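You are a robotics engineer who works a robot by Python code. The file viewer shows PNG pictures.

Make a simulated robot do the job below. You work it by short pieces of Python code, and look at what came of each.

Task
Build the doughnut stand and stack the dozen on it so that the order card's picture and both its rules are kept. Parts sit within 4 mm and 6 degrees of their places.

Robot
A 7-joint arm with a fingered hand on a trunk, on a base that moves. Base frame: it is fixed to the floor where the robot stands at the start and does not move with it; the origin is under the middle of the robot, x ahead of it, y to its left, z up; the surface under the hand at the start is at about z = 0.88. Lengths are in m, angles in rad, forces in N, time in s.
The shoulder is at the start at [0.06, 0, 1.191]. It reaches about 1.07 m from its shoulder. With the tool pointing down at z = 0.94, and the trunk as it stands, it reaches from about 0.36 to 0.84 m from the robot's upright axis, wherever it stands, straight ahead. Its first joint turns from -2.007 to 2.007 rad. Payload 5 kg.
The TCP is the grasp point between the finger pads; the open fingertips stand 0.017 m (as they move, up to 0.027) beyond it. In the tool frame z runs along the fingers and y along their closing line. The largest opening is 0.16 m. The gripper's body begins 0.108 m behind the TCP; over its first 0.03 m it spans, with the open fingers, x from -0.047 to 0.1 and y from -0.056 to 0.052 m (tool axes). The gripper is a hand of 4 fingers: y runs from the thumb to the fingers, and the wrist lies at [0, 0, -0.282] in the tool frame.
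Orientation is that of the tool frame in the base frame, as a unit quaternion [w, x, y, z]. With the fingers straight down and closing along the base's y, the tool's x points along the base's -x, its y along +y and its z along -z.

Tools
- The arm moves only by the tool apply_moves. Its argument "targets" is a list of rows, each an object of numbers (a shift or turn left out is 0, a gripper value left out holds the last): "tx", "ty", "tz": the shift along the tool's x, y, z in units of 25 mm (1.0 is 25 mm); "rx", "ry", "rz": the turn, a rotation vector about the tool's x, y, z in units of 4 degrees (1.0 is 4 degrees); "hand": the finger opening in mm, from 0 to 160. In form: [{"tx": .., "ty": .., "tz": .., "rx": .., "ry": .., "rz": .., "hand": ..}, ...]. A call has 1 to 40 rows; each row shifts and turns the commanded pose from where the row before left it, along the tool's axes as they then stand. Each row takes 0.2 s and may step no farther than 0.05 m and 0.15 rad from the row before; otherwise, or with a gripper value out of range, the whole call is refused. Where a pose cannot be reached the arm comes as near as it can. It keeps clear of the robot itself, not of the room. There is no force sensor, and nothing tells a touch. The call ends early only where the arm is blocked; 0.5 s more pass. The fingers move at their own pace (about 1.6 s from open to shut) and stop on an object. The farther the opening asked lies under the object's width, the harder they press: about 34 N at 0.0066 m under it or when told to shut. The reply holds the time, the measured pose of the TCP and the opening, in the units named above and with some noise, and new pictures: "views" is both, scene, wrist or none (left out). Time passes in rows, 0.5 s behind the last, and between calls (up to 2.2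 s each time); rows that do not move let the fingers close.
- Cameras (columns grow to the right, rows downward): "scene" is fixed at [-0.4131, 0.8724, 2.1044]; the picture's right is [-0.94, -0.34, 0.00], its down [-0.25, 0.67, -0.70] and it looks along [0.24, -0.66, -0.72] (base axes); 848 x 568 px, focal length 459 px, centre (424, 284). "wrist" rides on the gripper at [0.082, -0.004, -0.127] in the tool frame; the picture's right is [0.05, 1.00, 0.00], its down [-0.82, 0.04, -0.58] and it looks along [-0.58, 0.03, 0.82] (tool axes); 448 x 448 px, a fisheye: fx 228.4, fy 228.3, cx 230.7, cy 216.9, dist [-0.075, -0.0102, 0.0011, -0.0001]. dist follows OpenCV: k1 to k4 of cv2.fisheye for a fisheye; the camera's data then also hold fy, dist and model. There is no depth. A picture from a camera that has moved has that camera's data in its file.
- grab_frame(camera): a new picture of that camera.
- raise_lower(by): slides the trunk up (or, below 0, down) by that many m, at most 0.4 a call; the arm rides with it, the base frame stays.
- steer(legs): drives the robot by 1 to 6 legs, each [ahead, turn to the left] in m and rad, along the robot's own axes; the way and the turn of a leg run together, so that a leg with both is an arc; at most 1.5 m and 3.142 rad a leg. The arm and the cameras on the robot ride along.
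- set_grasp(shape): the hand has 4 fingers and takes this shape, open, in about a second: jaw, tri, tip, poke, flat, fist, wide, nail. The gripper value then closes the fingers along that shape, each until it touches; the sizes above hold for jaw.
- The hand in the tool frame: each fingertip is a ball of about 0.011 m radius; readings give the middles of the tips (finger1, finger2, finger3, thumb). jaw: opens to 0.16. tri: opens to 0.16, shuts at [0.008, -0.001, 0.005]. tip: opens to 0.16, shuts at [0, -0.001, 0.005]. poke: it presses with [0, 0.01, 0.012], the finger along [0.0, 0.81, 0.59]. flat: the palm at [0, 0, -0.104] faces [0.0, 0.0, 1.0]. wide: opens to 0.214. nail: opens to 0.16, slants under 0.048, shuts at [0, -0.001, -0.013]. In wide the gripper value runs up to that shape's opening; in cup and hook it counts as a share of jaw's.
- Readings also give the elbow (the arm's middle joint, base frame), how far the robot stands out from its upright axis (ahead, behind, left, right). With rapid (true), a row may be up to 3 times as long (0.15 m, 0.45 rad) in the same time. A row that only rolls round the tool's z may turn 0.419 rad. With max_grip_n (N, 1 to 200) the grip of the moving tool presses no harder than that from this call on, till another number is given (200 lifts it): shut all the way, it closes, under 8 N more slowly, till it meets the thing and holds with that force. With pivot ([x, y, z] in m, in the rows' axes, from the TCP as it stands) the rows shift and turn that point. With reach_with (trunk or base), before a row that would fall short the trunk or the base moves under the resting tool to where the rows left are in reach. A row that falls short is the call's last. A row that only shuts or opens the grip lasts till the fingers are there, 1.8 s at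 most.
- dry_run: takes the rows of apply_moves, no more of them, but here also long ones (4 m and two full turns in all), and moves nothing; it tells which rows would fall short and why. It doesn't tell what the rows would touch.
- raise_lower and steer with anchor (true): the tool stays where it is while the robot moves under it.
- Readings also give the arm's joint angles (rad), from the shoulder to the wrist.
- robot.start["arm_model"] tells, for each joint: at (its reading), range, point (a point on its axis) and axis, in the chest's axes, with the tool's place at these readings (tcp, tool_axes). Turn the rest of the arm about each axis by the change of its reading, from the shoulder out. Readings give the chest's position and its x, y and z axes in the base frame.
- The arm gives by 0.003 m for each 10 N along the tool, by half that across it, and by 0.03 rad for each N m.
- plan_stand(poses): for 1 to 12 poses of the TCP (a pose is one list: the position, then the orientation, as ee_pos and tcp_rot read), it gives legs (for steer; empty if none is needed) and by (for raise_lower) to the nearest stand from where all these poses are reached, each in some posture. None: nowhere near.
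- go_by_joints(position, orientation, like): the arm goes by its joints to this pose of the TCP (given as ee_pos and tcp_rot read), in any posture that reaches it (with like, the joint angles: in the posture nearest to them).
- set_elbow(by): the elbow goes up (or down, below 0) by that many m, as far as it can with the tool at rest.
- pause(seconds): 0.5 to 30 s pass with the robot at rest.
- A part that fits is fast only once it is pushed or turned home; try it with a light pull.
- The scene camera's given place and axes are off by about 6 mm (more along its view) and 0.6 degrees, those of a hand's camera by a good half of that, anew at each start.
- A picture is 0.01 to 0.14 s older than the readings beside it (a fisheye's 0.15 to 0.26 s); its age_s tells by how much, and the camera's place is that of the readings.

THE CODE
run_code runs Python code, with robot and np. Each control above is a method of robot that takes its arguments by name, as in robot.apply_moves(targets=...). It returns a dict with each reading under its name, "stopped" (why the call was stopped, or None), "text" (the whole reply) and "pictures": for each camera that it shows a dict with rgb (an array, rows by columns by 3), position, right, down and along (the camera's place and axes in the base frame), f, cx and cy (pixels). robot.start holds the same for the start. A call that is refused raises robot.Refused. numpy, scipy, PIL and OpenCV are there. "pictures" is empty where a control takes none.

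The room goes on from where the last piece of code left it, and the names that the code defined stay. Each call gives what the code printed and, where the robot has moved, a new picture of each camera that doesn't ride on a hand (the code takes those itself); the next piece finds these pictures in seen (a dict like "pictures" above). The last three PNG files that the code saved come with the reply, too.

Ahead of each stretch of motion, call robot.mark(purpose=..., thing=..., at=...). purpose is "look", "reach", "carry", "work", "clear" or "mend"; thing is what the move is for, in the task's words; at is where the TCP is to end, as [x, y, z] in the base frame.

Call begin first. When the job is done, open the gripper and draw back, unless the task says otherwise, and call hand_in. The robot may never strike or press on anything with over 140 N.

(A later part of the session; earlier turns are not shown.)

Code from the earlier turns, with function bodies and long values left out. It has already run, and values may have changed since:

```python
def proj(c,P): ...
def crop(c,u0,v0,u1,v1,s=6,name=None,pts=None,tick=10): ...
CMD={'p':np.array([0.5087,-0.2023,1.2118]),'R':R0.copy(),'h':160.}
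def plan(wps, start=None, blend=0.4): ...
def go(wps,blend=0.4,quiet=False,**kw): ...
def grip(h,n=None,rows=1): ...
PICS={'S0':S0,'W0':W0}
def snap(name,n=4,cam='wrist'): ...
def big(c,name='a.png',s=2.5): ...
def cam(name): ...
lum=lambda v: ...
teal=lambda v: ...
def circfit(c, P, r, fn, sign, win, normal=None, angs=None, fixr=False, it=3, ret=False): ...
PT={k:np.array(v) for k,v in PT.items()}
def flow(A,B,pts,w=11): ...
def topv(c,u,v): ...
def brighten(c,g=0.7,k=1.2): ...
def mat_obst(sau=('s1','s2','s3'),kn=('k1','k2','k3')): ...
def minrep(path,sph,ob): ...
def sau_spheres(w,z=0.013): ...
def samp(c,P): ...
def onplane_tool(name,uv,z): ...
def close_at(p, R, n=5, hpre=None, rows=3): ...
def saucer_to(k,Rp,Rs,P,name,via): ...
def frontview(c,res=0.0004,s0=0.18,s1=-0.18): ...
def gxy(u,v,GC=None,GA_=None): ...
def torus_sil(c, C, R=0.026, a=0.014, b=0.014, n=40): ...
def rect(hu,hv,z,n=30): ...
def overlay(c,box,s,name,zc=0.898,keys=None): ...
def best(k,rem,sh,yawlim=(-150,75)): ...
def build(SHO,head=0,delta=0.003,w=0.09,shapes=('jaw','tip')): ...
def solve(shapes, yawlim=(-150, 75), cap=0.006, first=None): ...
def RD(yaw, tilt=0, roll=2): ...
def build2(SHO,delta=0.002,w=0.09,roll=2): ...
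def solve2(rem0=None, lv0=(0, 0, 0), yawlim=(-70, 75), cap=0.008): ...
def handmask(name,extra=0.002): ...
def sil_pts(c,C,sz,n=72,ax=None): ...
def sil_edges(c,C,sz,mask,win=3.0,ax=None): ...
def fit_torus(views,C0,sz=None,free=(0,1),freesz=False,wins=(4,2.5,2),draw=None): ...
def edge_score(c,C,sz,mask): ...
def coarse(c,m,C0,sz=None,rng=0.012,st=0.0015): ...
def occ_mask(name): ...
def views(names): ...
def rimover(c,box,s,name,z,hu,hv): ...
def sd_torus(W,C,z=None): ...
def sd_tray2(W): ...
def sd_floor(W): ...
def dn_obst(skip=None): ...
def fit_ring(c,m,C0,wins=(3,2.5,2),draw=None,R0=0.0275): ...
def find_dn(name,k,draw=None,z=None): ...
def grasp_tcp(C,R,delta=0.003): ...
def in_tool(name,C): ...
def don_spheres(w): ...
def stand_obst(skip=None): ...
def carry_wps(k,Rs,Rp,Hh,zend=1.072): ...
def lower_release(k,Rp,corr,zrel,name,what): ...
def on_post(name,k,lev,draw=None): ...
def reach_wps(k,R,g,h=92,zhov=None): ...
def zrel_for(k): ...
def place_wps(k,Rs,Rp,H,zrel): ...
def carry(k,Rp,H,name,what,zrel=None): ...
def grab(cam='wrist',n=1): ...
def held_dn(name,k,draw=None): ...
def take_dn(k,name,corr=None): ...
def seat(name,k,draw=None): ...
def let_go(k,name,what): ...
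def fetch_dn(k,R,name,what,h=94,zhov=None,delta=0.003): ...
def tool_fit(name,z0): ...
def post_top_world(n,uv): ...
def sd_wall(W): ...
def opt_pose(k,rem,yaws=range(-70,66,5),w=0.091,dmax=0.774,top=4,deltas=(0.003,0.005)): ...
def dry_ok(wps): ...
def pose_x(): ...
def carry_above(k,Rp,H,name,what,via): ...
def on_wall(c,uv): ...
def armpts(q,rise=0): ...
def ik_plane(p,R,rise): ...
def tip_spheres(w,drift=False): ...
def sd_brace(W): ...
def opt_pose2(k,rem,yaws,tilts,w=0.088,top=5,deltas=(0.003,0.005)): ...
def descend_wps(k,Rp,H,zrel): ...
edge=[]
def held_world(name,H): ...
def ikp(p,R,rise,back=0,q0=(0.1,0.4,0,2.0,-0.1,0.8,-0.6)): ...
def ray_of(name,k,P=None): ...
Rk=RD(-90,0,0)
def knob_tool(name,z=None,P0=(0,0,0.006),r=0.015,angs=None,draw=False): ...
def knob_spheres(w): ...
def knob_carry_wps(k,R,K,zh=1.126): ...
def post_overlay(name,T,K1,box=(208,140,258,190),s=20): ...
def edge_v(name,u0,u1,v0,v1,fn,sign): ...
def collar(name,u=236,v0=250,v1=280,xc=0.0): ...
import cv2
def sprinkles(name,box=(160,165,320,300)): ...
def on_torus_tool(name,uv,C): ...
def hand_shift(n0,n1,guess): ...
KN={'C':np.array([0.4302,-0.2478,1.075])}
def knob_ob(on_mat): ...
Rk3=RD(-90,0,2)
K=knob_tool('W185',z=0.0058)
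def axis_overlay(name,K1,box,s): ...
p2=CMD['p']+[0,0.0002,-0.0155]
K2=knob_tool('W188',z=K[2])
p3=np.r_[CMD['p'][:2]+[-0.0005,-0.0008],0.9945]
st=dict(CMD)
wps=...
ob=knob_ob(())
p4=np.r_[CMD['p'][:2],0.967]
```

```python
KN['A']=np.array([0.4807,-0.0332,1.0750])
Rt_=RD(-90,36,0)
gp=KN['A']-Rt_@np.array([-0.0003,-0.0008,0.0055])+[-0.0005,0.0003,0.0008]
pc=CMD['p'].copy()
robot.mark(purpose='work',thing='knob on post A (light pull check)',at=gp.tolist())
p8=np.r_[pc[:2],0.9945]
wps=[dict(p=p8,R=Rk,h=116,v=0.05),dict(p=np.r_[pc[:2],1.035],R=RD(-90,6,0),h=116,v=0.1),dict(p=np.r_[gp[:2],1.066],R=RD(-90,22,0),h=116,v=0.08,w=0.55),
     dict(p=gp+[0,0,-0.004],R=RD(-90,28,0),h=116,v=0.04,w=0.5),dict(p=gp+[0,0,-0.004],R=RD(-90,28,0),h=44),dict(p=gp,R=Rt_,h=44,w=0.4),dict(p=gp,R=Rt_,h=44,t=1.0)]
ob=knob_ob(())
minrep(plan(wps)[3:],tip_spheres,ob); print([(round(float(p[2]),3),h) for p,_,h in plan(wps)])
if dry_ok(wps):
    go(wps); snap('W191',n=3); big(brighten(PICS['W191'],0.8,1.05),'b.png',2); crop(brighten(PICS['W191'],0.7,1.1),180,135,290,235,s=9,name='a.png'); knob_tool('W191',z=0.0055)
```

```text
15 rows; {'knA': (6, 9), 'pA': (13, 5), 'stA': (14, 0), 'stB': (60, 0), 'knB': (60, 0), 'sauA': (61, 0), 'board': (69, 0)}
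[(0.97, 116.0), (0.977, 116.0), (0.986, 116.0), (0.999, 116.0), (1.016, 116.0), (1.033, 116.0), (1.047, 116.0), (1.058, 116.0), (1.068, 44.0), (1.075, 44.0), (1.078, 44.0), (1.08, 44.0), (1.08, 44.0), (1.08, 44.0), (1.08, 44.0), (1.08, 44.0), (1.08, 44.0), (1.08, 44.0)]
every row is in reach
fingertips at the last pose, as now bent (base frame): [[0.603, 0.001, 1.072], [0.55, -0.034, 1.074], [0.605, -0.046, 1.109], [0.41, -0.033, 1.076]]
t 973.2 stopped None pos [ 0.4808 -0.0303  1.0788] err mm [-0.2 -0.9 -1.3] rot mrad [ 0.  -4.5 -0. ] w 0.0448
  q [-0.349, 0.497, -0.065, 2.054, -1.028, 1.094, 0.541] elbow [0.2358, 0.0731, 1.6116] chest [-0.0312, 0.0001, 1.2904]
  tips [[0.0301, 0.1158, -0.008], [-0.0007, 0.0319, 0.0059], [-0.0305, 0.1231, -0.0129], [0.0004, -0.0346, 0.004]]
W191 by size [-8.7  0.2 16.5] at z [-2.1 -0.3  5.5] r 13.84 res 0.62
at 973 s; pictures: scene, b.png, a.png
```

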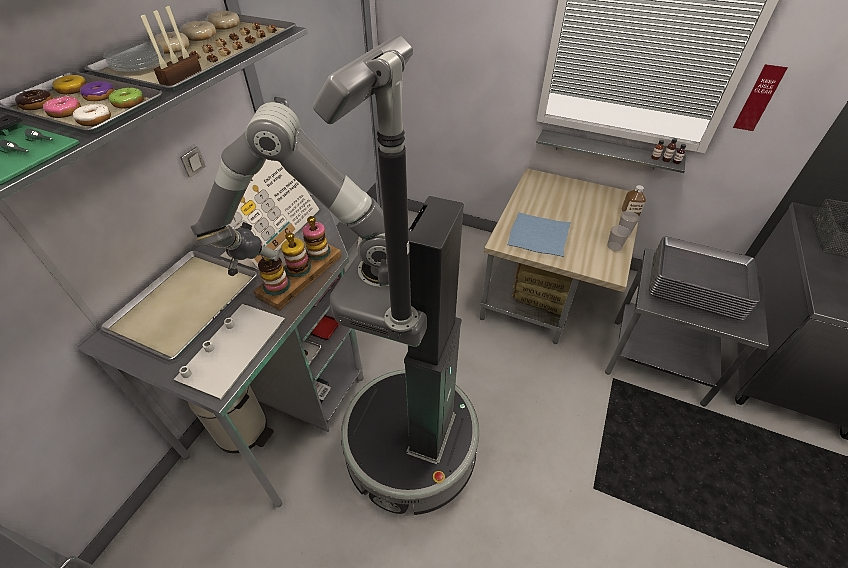

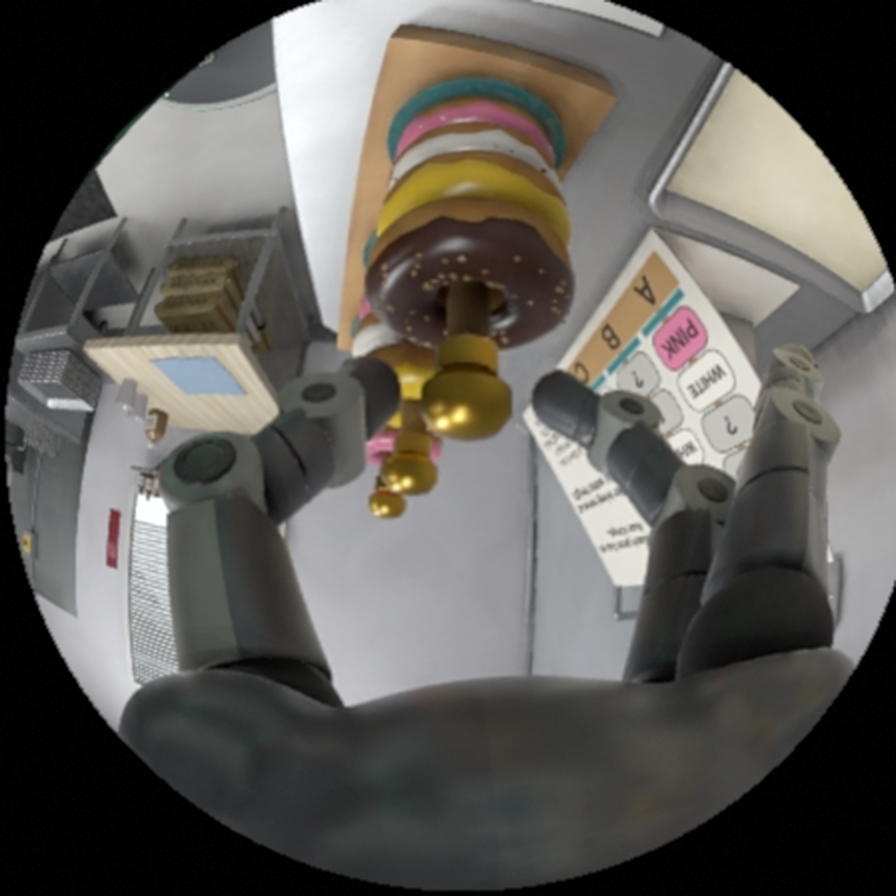

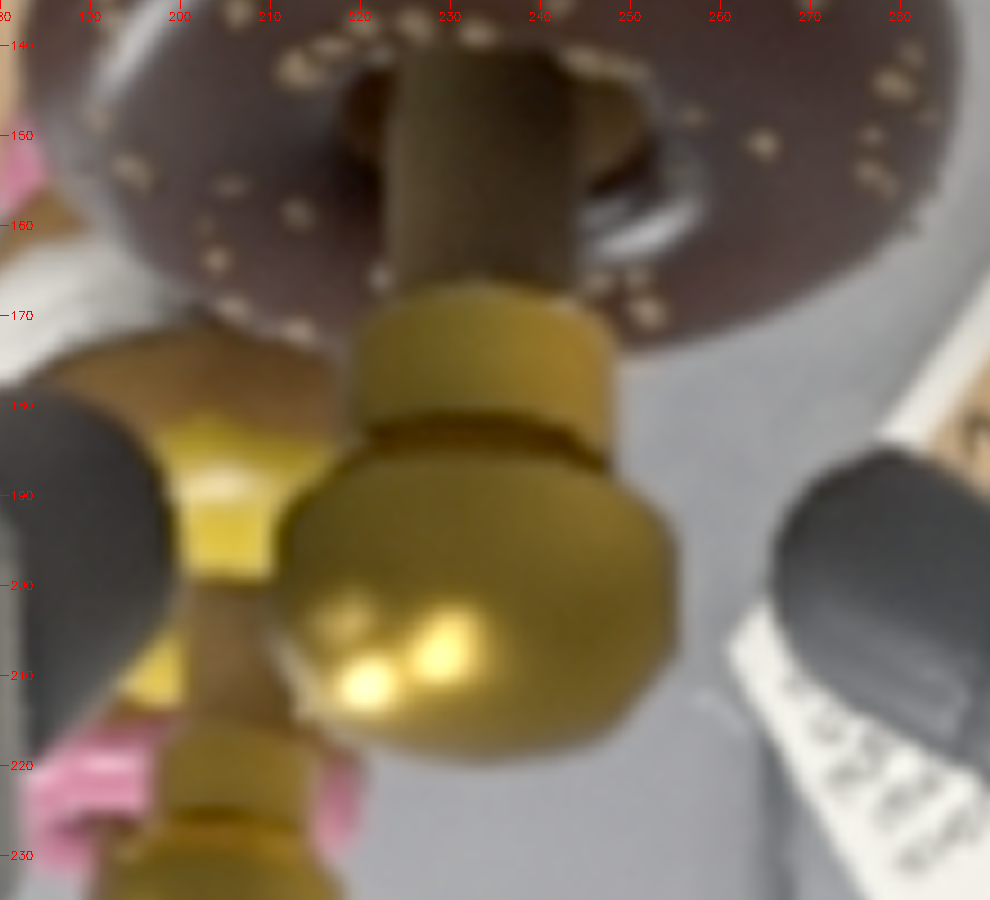

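```python
grip(0,2,rows=3); snap('W192',n=4)
pl=CMD['p']+[0,0,0.0038]
go([dict(p=pl,R=Rt_,h=0,v=0.012),dict(p=pl,R=Rt_,h=0,t=0.3)],blend=0.2)
snap('W193',n=4)
crop(brighten(PICS['W192'],0.6,1.2),200,130,275,225,s=10,name='a.png'); crop(brighten(PICS['W193'],0.6,1.2),200,130,275,225,s=10,name='b.png')
for n in ('W192','W193'): print(np.round(lum(PICS[n]['rgb'][152:172,229:240].astype(float)).mean(1)))
print(flow(PICS['W192'],PICS['W193'],[(213,143),(264,151),(279,144),(229,208),(221,211)]))
```

```text
t 974.9 stopped None pos [ 0.4808 -0.0303  1.0788] err mm [-0.2 -0.9 -1.3] rot mrad [ 0.  -4.5 -0. ] w 0.0275
  q [-0.349, 0.497, -0.065, 2.054, -1.028, 1.094, 0.541] elbow [0.2358, 0.0731, 1.6116] chest [-0.0313, 0.0001, 1.2904]
  tips [[0.0298, 0.1158, -0.0068], [0.0005, 0.0223, 0.0055], [-0.0301, 0.1197, -0.0099], [0.0001, -0.0278, 0.0033]]
t 976.0 stopped None pos [ 0.4814 -0.0304  1.082 ] err mm [ 0.4 -1.  -1.9] rot mrad [ 0.  -4.5 -0. ] w 0.0275
  q [-0.349, 0.49, -0.065, 2.054, -1.028, 1.103, 0.532] elbow [0.236, 0.0704, 1.6152] chest [-0.0312, 0.0001, 1.2904]
  tips [[0.0297, 0.1143, -0.0064], [0.0005, 0.0223, 0.0055], [-0.0305, 0.1154, -0.008], [0.0001, -0.0278, 0.0033]]
[16. 17. 18. 18. 18. 19. 19. 19. 19. 19. 19. 18. 18. 17. 21. 36. 47. 50. 49. 49.]
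[19. 20. 21. 21. 21. 21. 21. 22. 22. 23. 23. 23. 22. 24. 32. 45. 53. 54. 53. 52.]
[[-0.3342 -3.7367]
 [-0.5424 -3.9597]
 [-0.6989 -3.8786]
 [-0.1644 -0.4775]
 [-0.0801 -0.3786]]
at 976 s; pictures: scene, a.png, b.png
```

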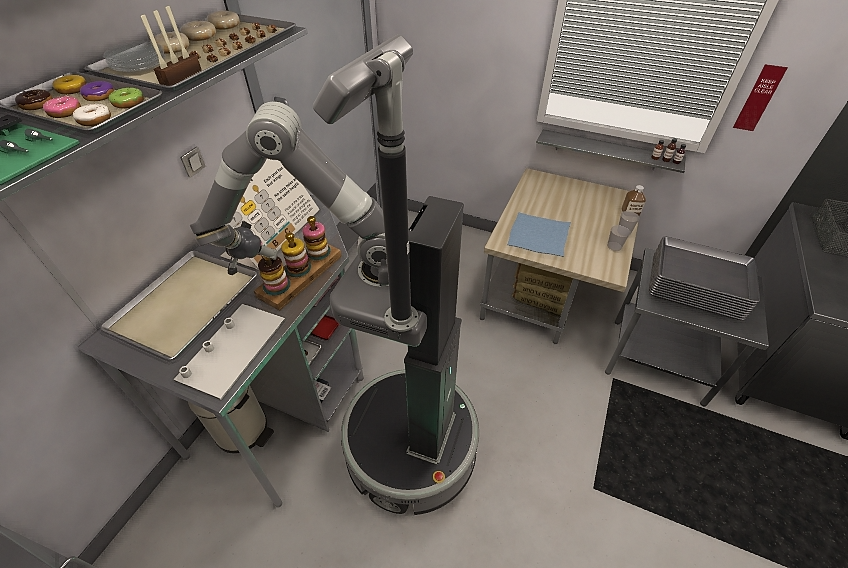

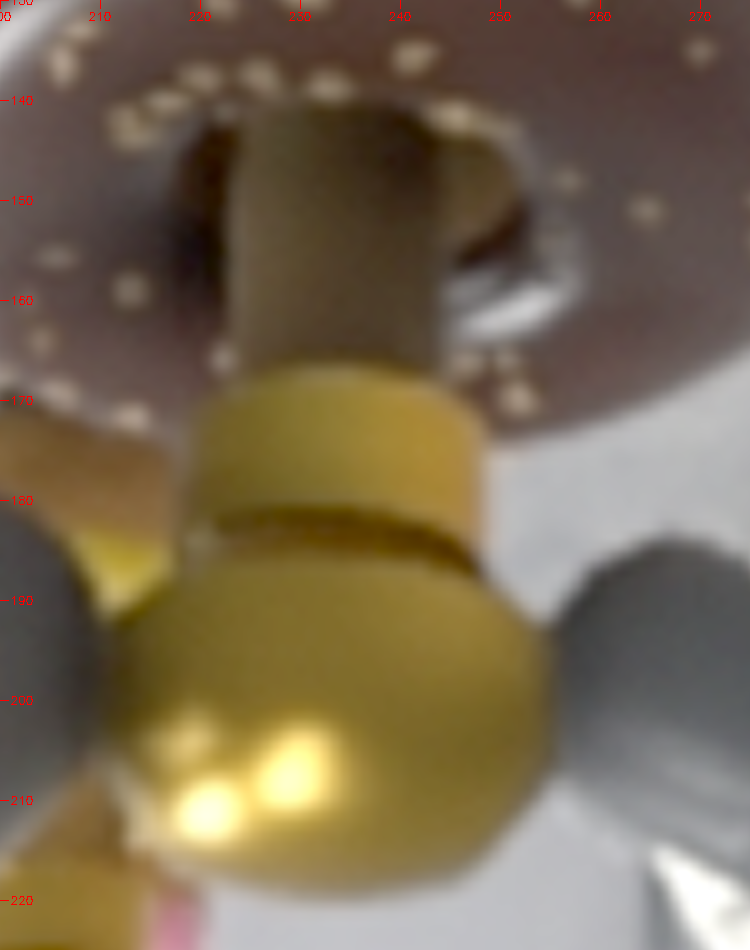

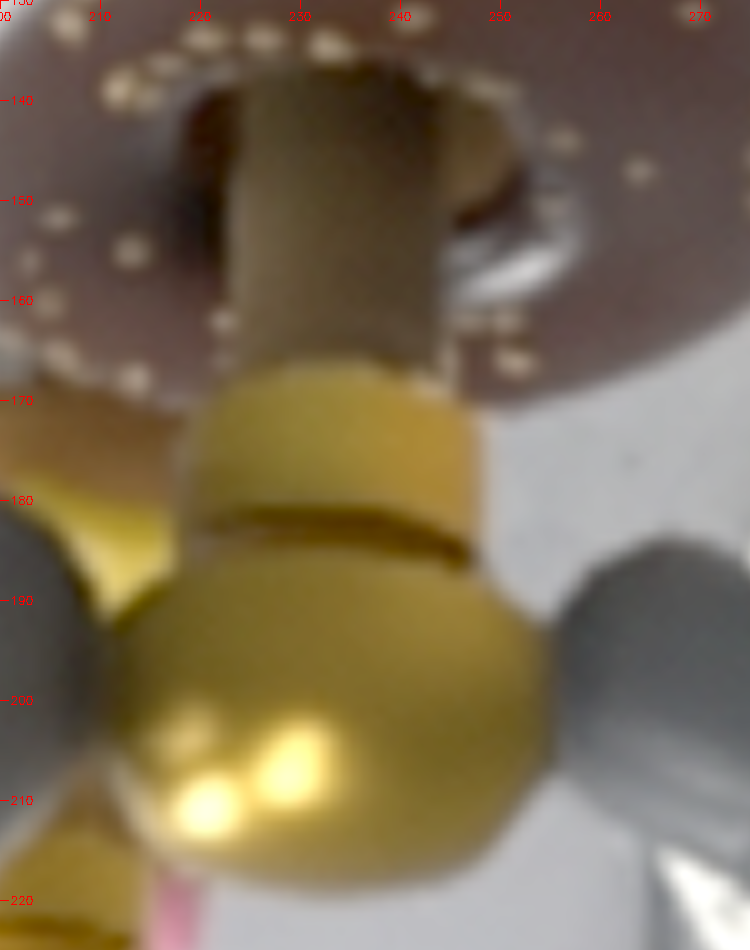

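```python
pd=CMD['p']+[0,0,-0.0046]
go([dict(p=pd,R=Rt_,h=0,v=0.014),dict(p=pd,R=Rt_,h=0,t=0.1)],blend=0.2)
pe=np.array([0.50,0.10,1.17])
robot.mark(purpose='clear',thing='doughnut stand',at=pe.tolist())
grip(60); snap('W194',n=4)
print(flow(PICS['W191'],PICS['W194'],[(213,143),(264,151),(279,144),(229,208),(221,211)]))
wps=[dict(p=pd+[0,0.025,0.035],R=Rt_,h=60,v=0.12),dict(p=pd+[0,0.025,0.035],R=Rt_,h=120),dict(p=pe,R=RD(-90,25,0),h=120,v=0.18),dict(p=pe,R=RD(-90,25,0),h=120,t=0.3)]
minrep(plan(wps),tip_spheres,knob_ob(()))
if dry_ok(wps):
    go(wps); snap('W195',n=4); big(brighten(PICS['W195'],0.8,1.05),'b.png',2)
    s_=snap('S195',n=8,cam='scene'); crop(s_,195,140,355,320,s=6,name='a.png')
```

```text
t 976.9 stopped None pos [ 0.4806 -0.0293  1.0785] err mm [-0.4  0.1 -0.8] rot mrad [ 0.  -4.5 -0. ] w 0.0275
  q [-0.349, 0.499, -0.065, 2.053, -1.028, 1.094, 0.541] elbow [0.2367, 0.0718, 1.6124] chest [-0.0314, 0.0001, 1.2904]
  tips [[0.0297, 0.1143, -0.0064], [0.0005, 0.0223, 0.0055], [-0.0305, 0.1154, -0.008], [0.0001, -0.0278, 0.0033]]
t 978.6 stopped None pos [ 0.4806 -0.0293  1.0782] err mm [-0.4  0.1 -1.1] rot mrad [ 0.  -4.5 -0. ] w 0.059
  q [-0.349, 0.499, -0.065, 2.054, -1.028, 1.094, 0.543] elbow [0.2367, 0.0718, 1.6124] chest [-0.0312, 0.0001, 1.2904]
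  tips [[0.0301, 0.1211, -0.012], [0.0007, 0.0406, 0.0068], [-0.0299, 0.1225, -0.0118], [0.0, -0.042, 0.0041]]
[[-0.669   1.313 ]
 [-0.8098  1.0412]
 [-0.4951  0.7494]
 [-0.1177  1.0652]
 [-0.2406  1.075 ]]
9 rows; {'knA': (15, 0), 'pA': (23, 0), 'stA': (31, 0), 'stB': (71, 0), 'knB': (86, 0), 'pB': (95, 0), 'sauA': (143, 0)}
every row is in reach
fingertips at the last pose, as now bent (base frame): [[0.622, 0.131, 1.168], [0.541, 0.095, 1.163], [0.622, 0.076, 1.193], [0.458, 0.097, 1.166]]
t 980.7 stopped None pos [0.5003 0.0983 1.1692] err mm [ 0.3 -1.7 -0.8] rot mrad [ 0.2 -3.1 -0.8] w 0.1168
  q [-0.396, 0.387, 0.047, 1.841, -0.836, 1.356, 0.297] elbow [0.1987, 0.0733, 1.6316] chest [-0.0311, 0.0002, 1.2904]
  tips [[0.0301, 0.1211, -0.012], [0.0, 0.0706, 0.0055], [-0.0298, 0.1237, -0.0124], [-0.0005, -0.0722, 0.005]]
at 981 s; pictures: scene, b.png, a.png
```

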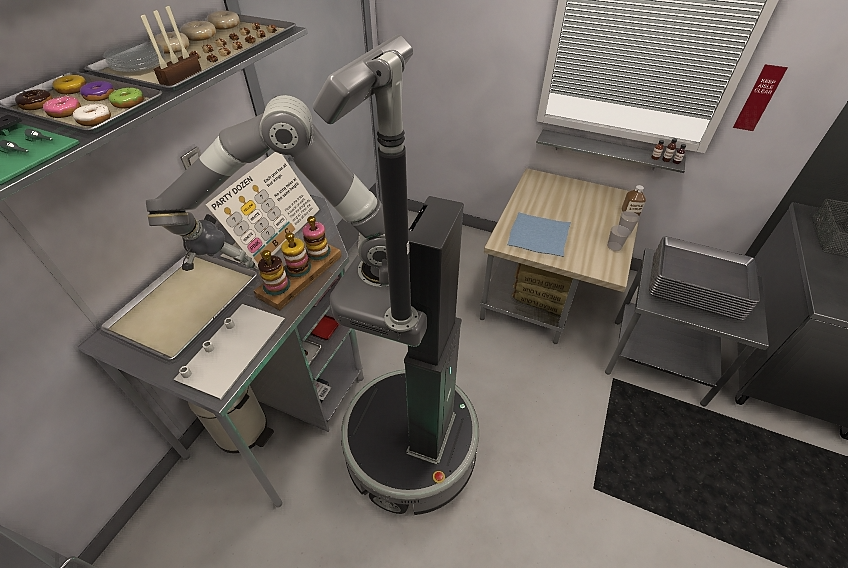

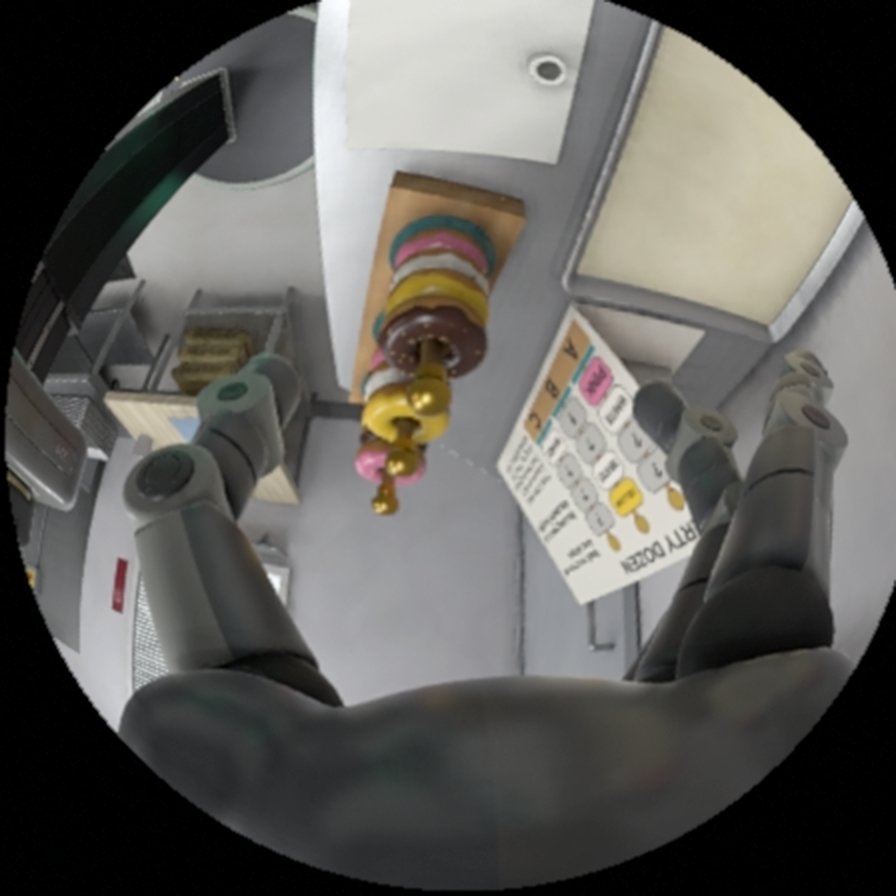

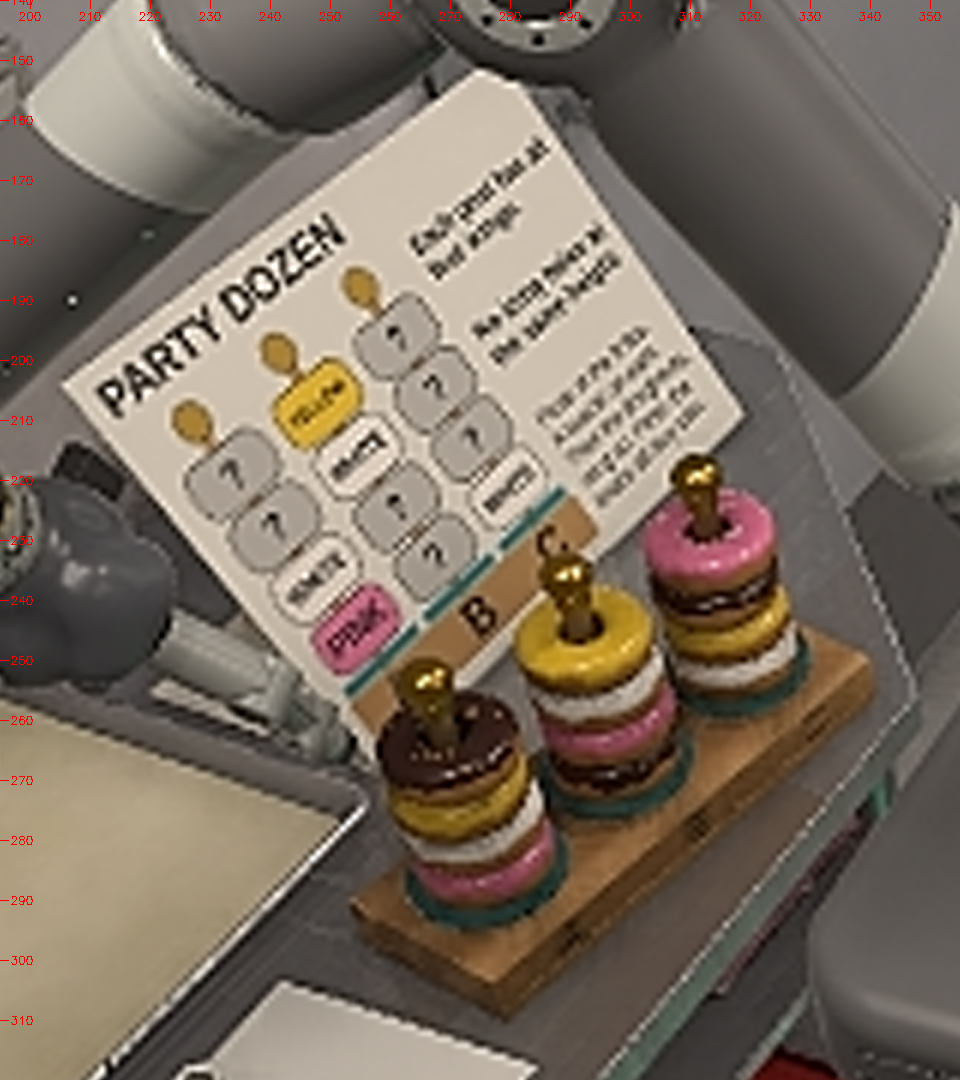

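```python
from PIL import Image
def torus_outline(c,C,R=0.0278,r=0.0137,n=72):
    o=np.array(c['position']); out=[]
    for t in np.linspace(0,2*np.pi,n,endpoint=False):
        e=np.array([np.cos(t),np.sin(t),0]); M=C+R*e; v=M-o
        a,b=v@e,v[2]; L=np.hypot(a,b); ph=np.arctan2(b,a); d=np.arccos(np.clip(-r/L,-1,1))
        cand=[ph+d,ph-d]; f=max(cand,key=np.cos); out.append(M+r*(np.cos(f)*e+np.sin(f)*np.array([0,0,1.])))
    return out
res={}
for k,n,fn_ in (('C','W166','a.png'),('B','W179','b.png'),('A','W189','c.png')):
    c=cam(n); P,r,e=circfit(c,[*PT['h'+k][:2],0.925],0.047,teal,-1,0.006,angs=np.arange(20,165,4))
    print(k,'saucer',np.round(P,4),round(r,4),'vs hole',np.round((P-PT['h'+k])[:2]*1000,1))
    pts=[]
    for z in (0.9395,0.967,0.9955,1.0245):
        O=torus_outline(c,np.r_[P[:2],z]); pts+=[proj(c,q) for q in O if z>1.02 or q[1]>P[1]+0.004]
    pts+=[proj(c,q) for q in edge]
    crop(brighten(PICS[n],0.8,1.05),150,80,325,300,s=5,name=fn_,pts=pts)
```

```text
C saucer [ 0.4297 -0.2483  0.925 ] 0.0484 vs hole [0.2 0.6]
B saucer [ 0.4559 -0.1425  0.925 ] 0.0489 vs hole [ 1.8 -1. ]
A saucer [ 0.4808 -0.0333  0.925 ] 0.0477 vs hole [2.2 0.9]
at 981 s; pictures: a.png, b.png, c.png
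```

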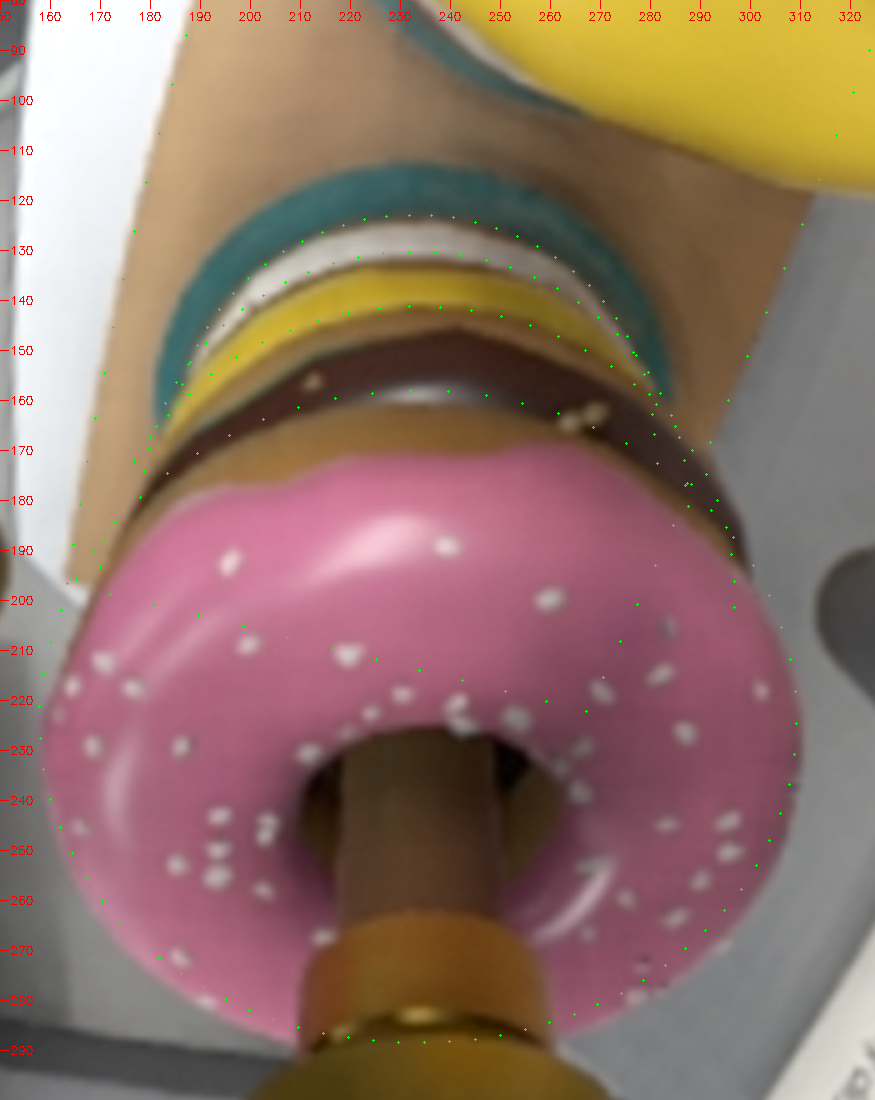

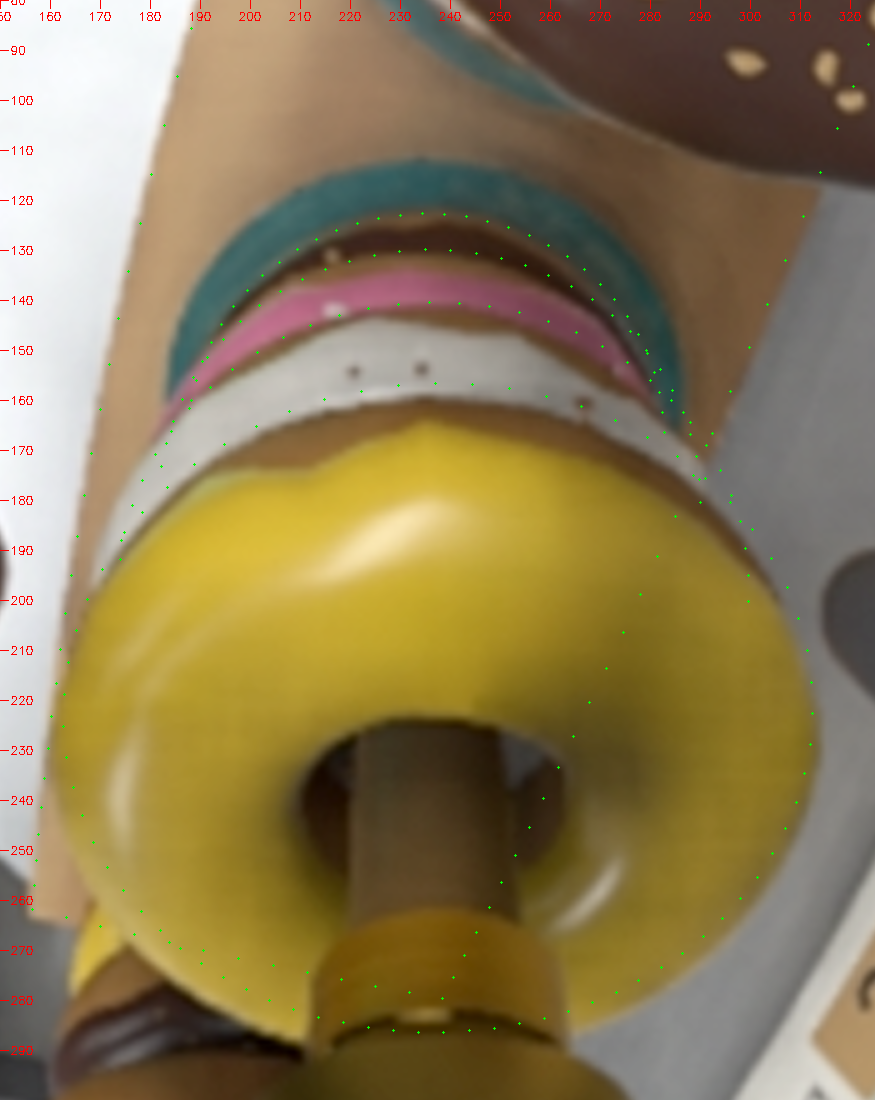

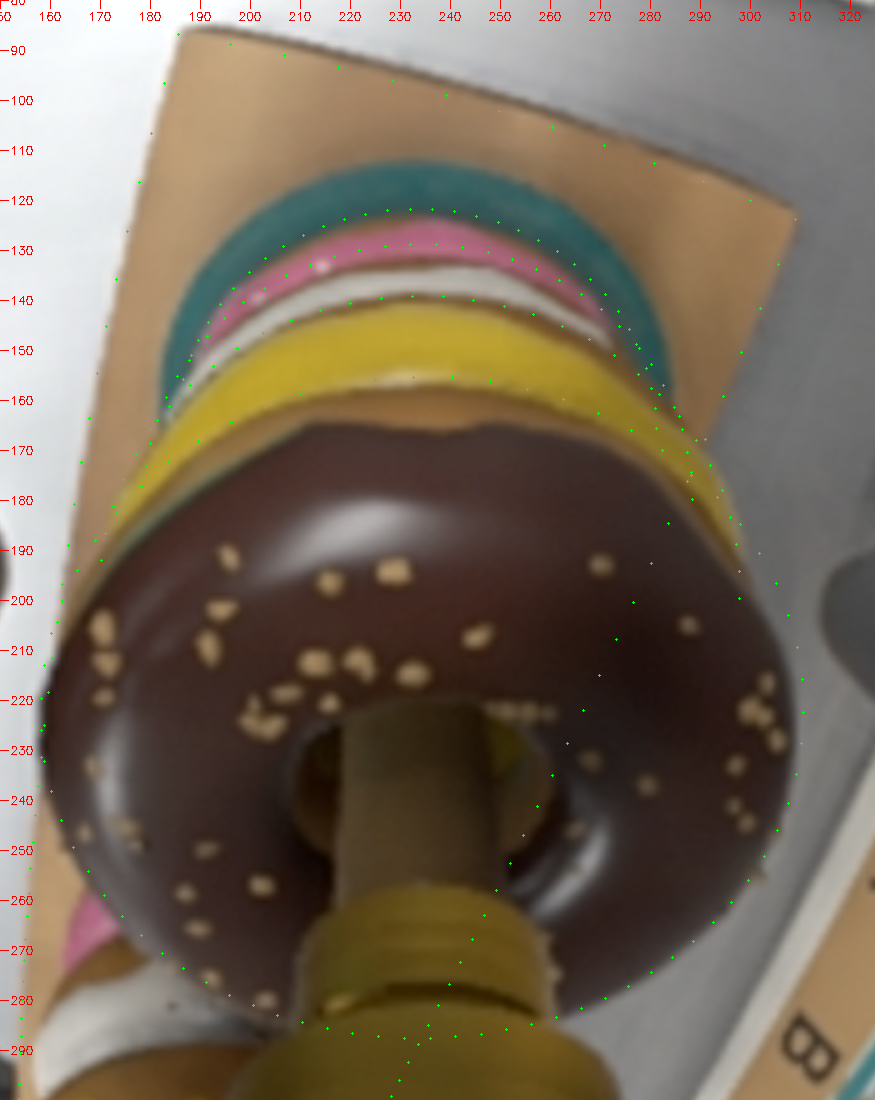

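```python
a=PICS['S0']['rgb'].astype(float); b=PICS['S195']['rgb'].astype(float)
b2=b*a.mean((0,1))/b.mean((0,1))
d=np.abs(cv2.GaussianBlur(a,(0,0),1)-cv2.GaussianBlur(b2,(0,0),1)).max(2)
Image.fromarray(np.clip(d*4,0,255).astype(np.uint8)).resize((1272,852)).save('a.png')
Image.fromarray(np.hstack([a[130:430,70:370],b[130:430,70:370]]).astype(np.uint8)).resize((1500,750),Image.LANCZOS).save('b.png')
```

```text
at 981 s; pictures: a.png, b.png
```

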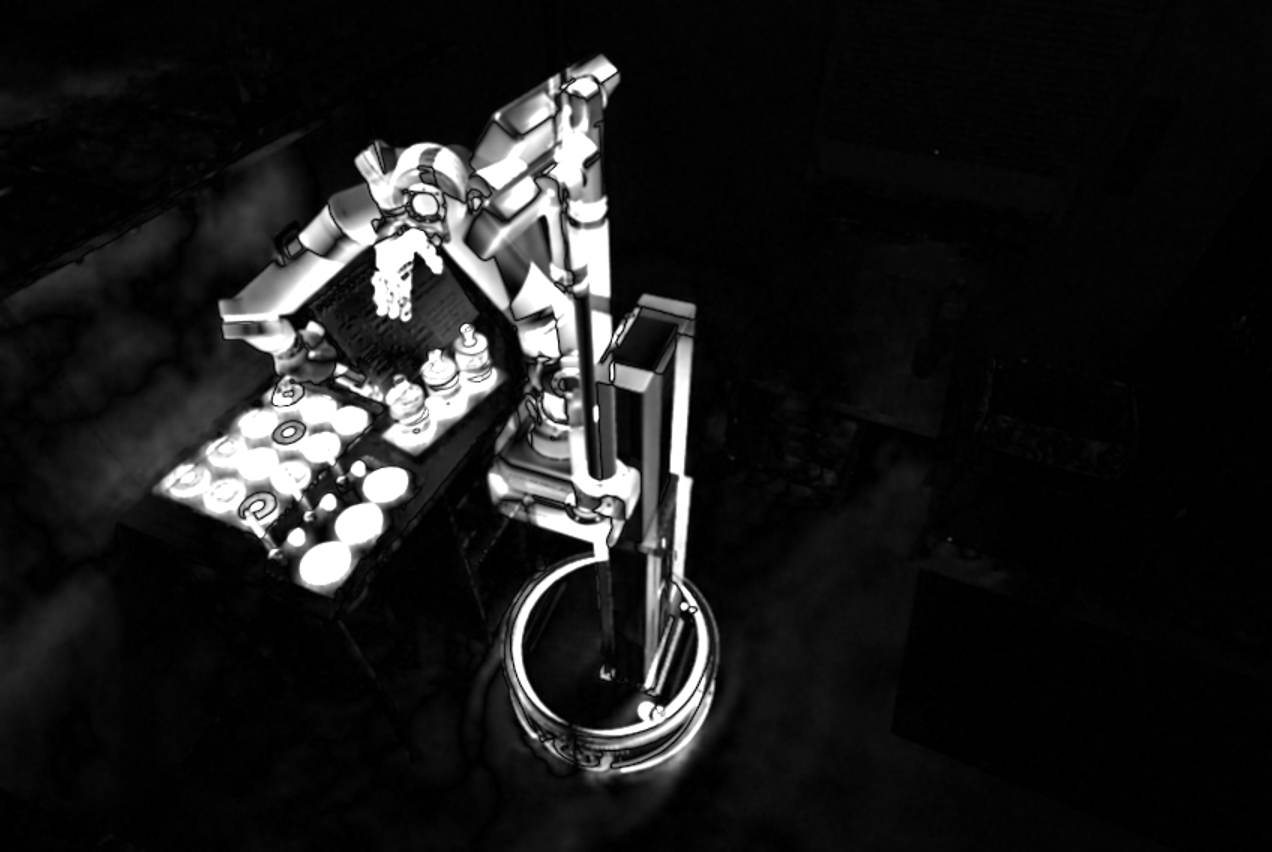

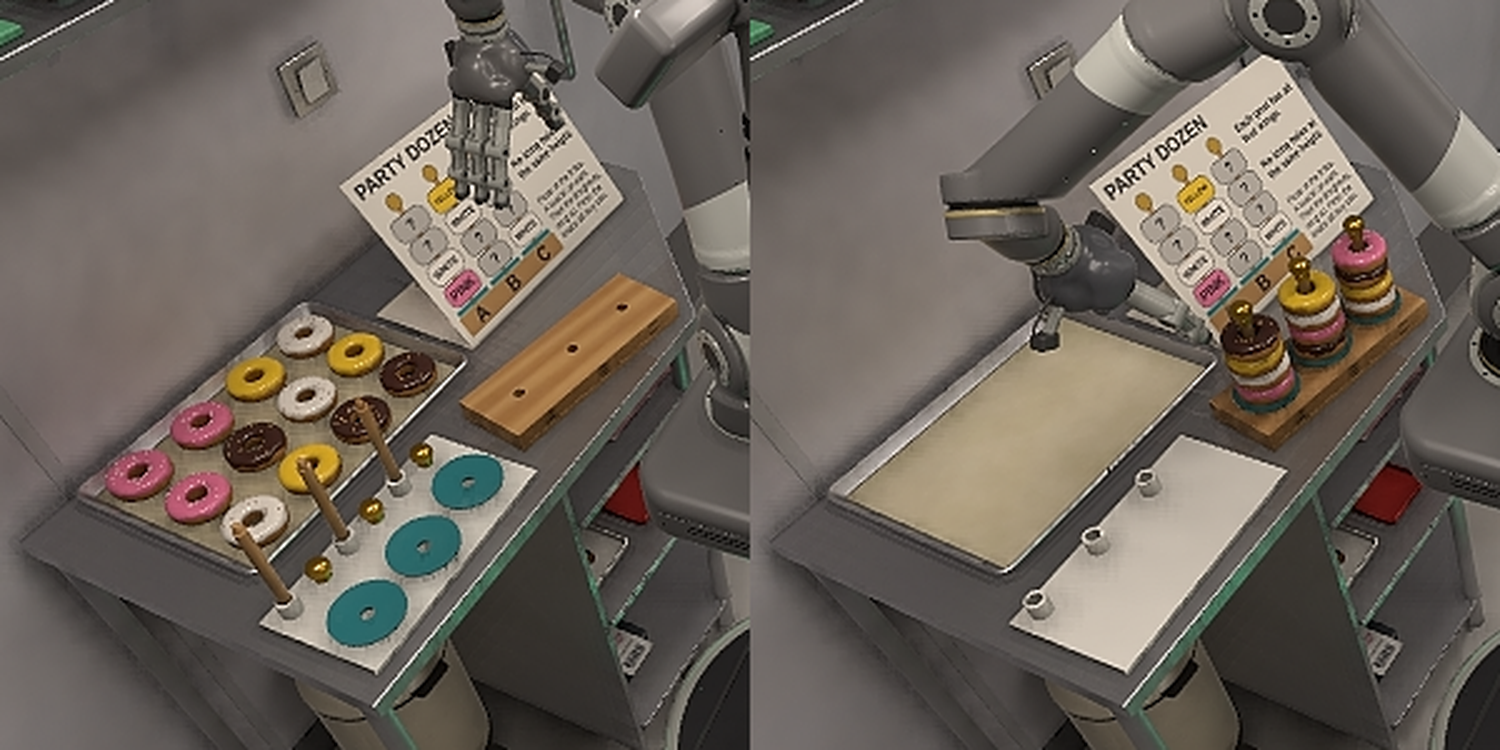

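Request:
hand_in()

```text
Handed in.
```

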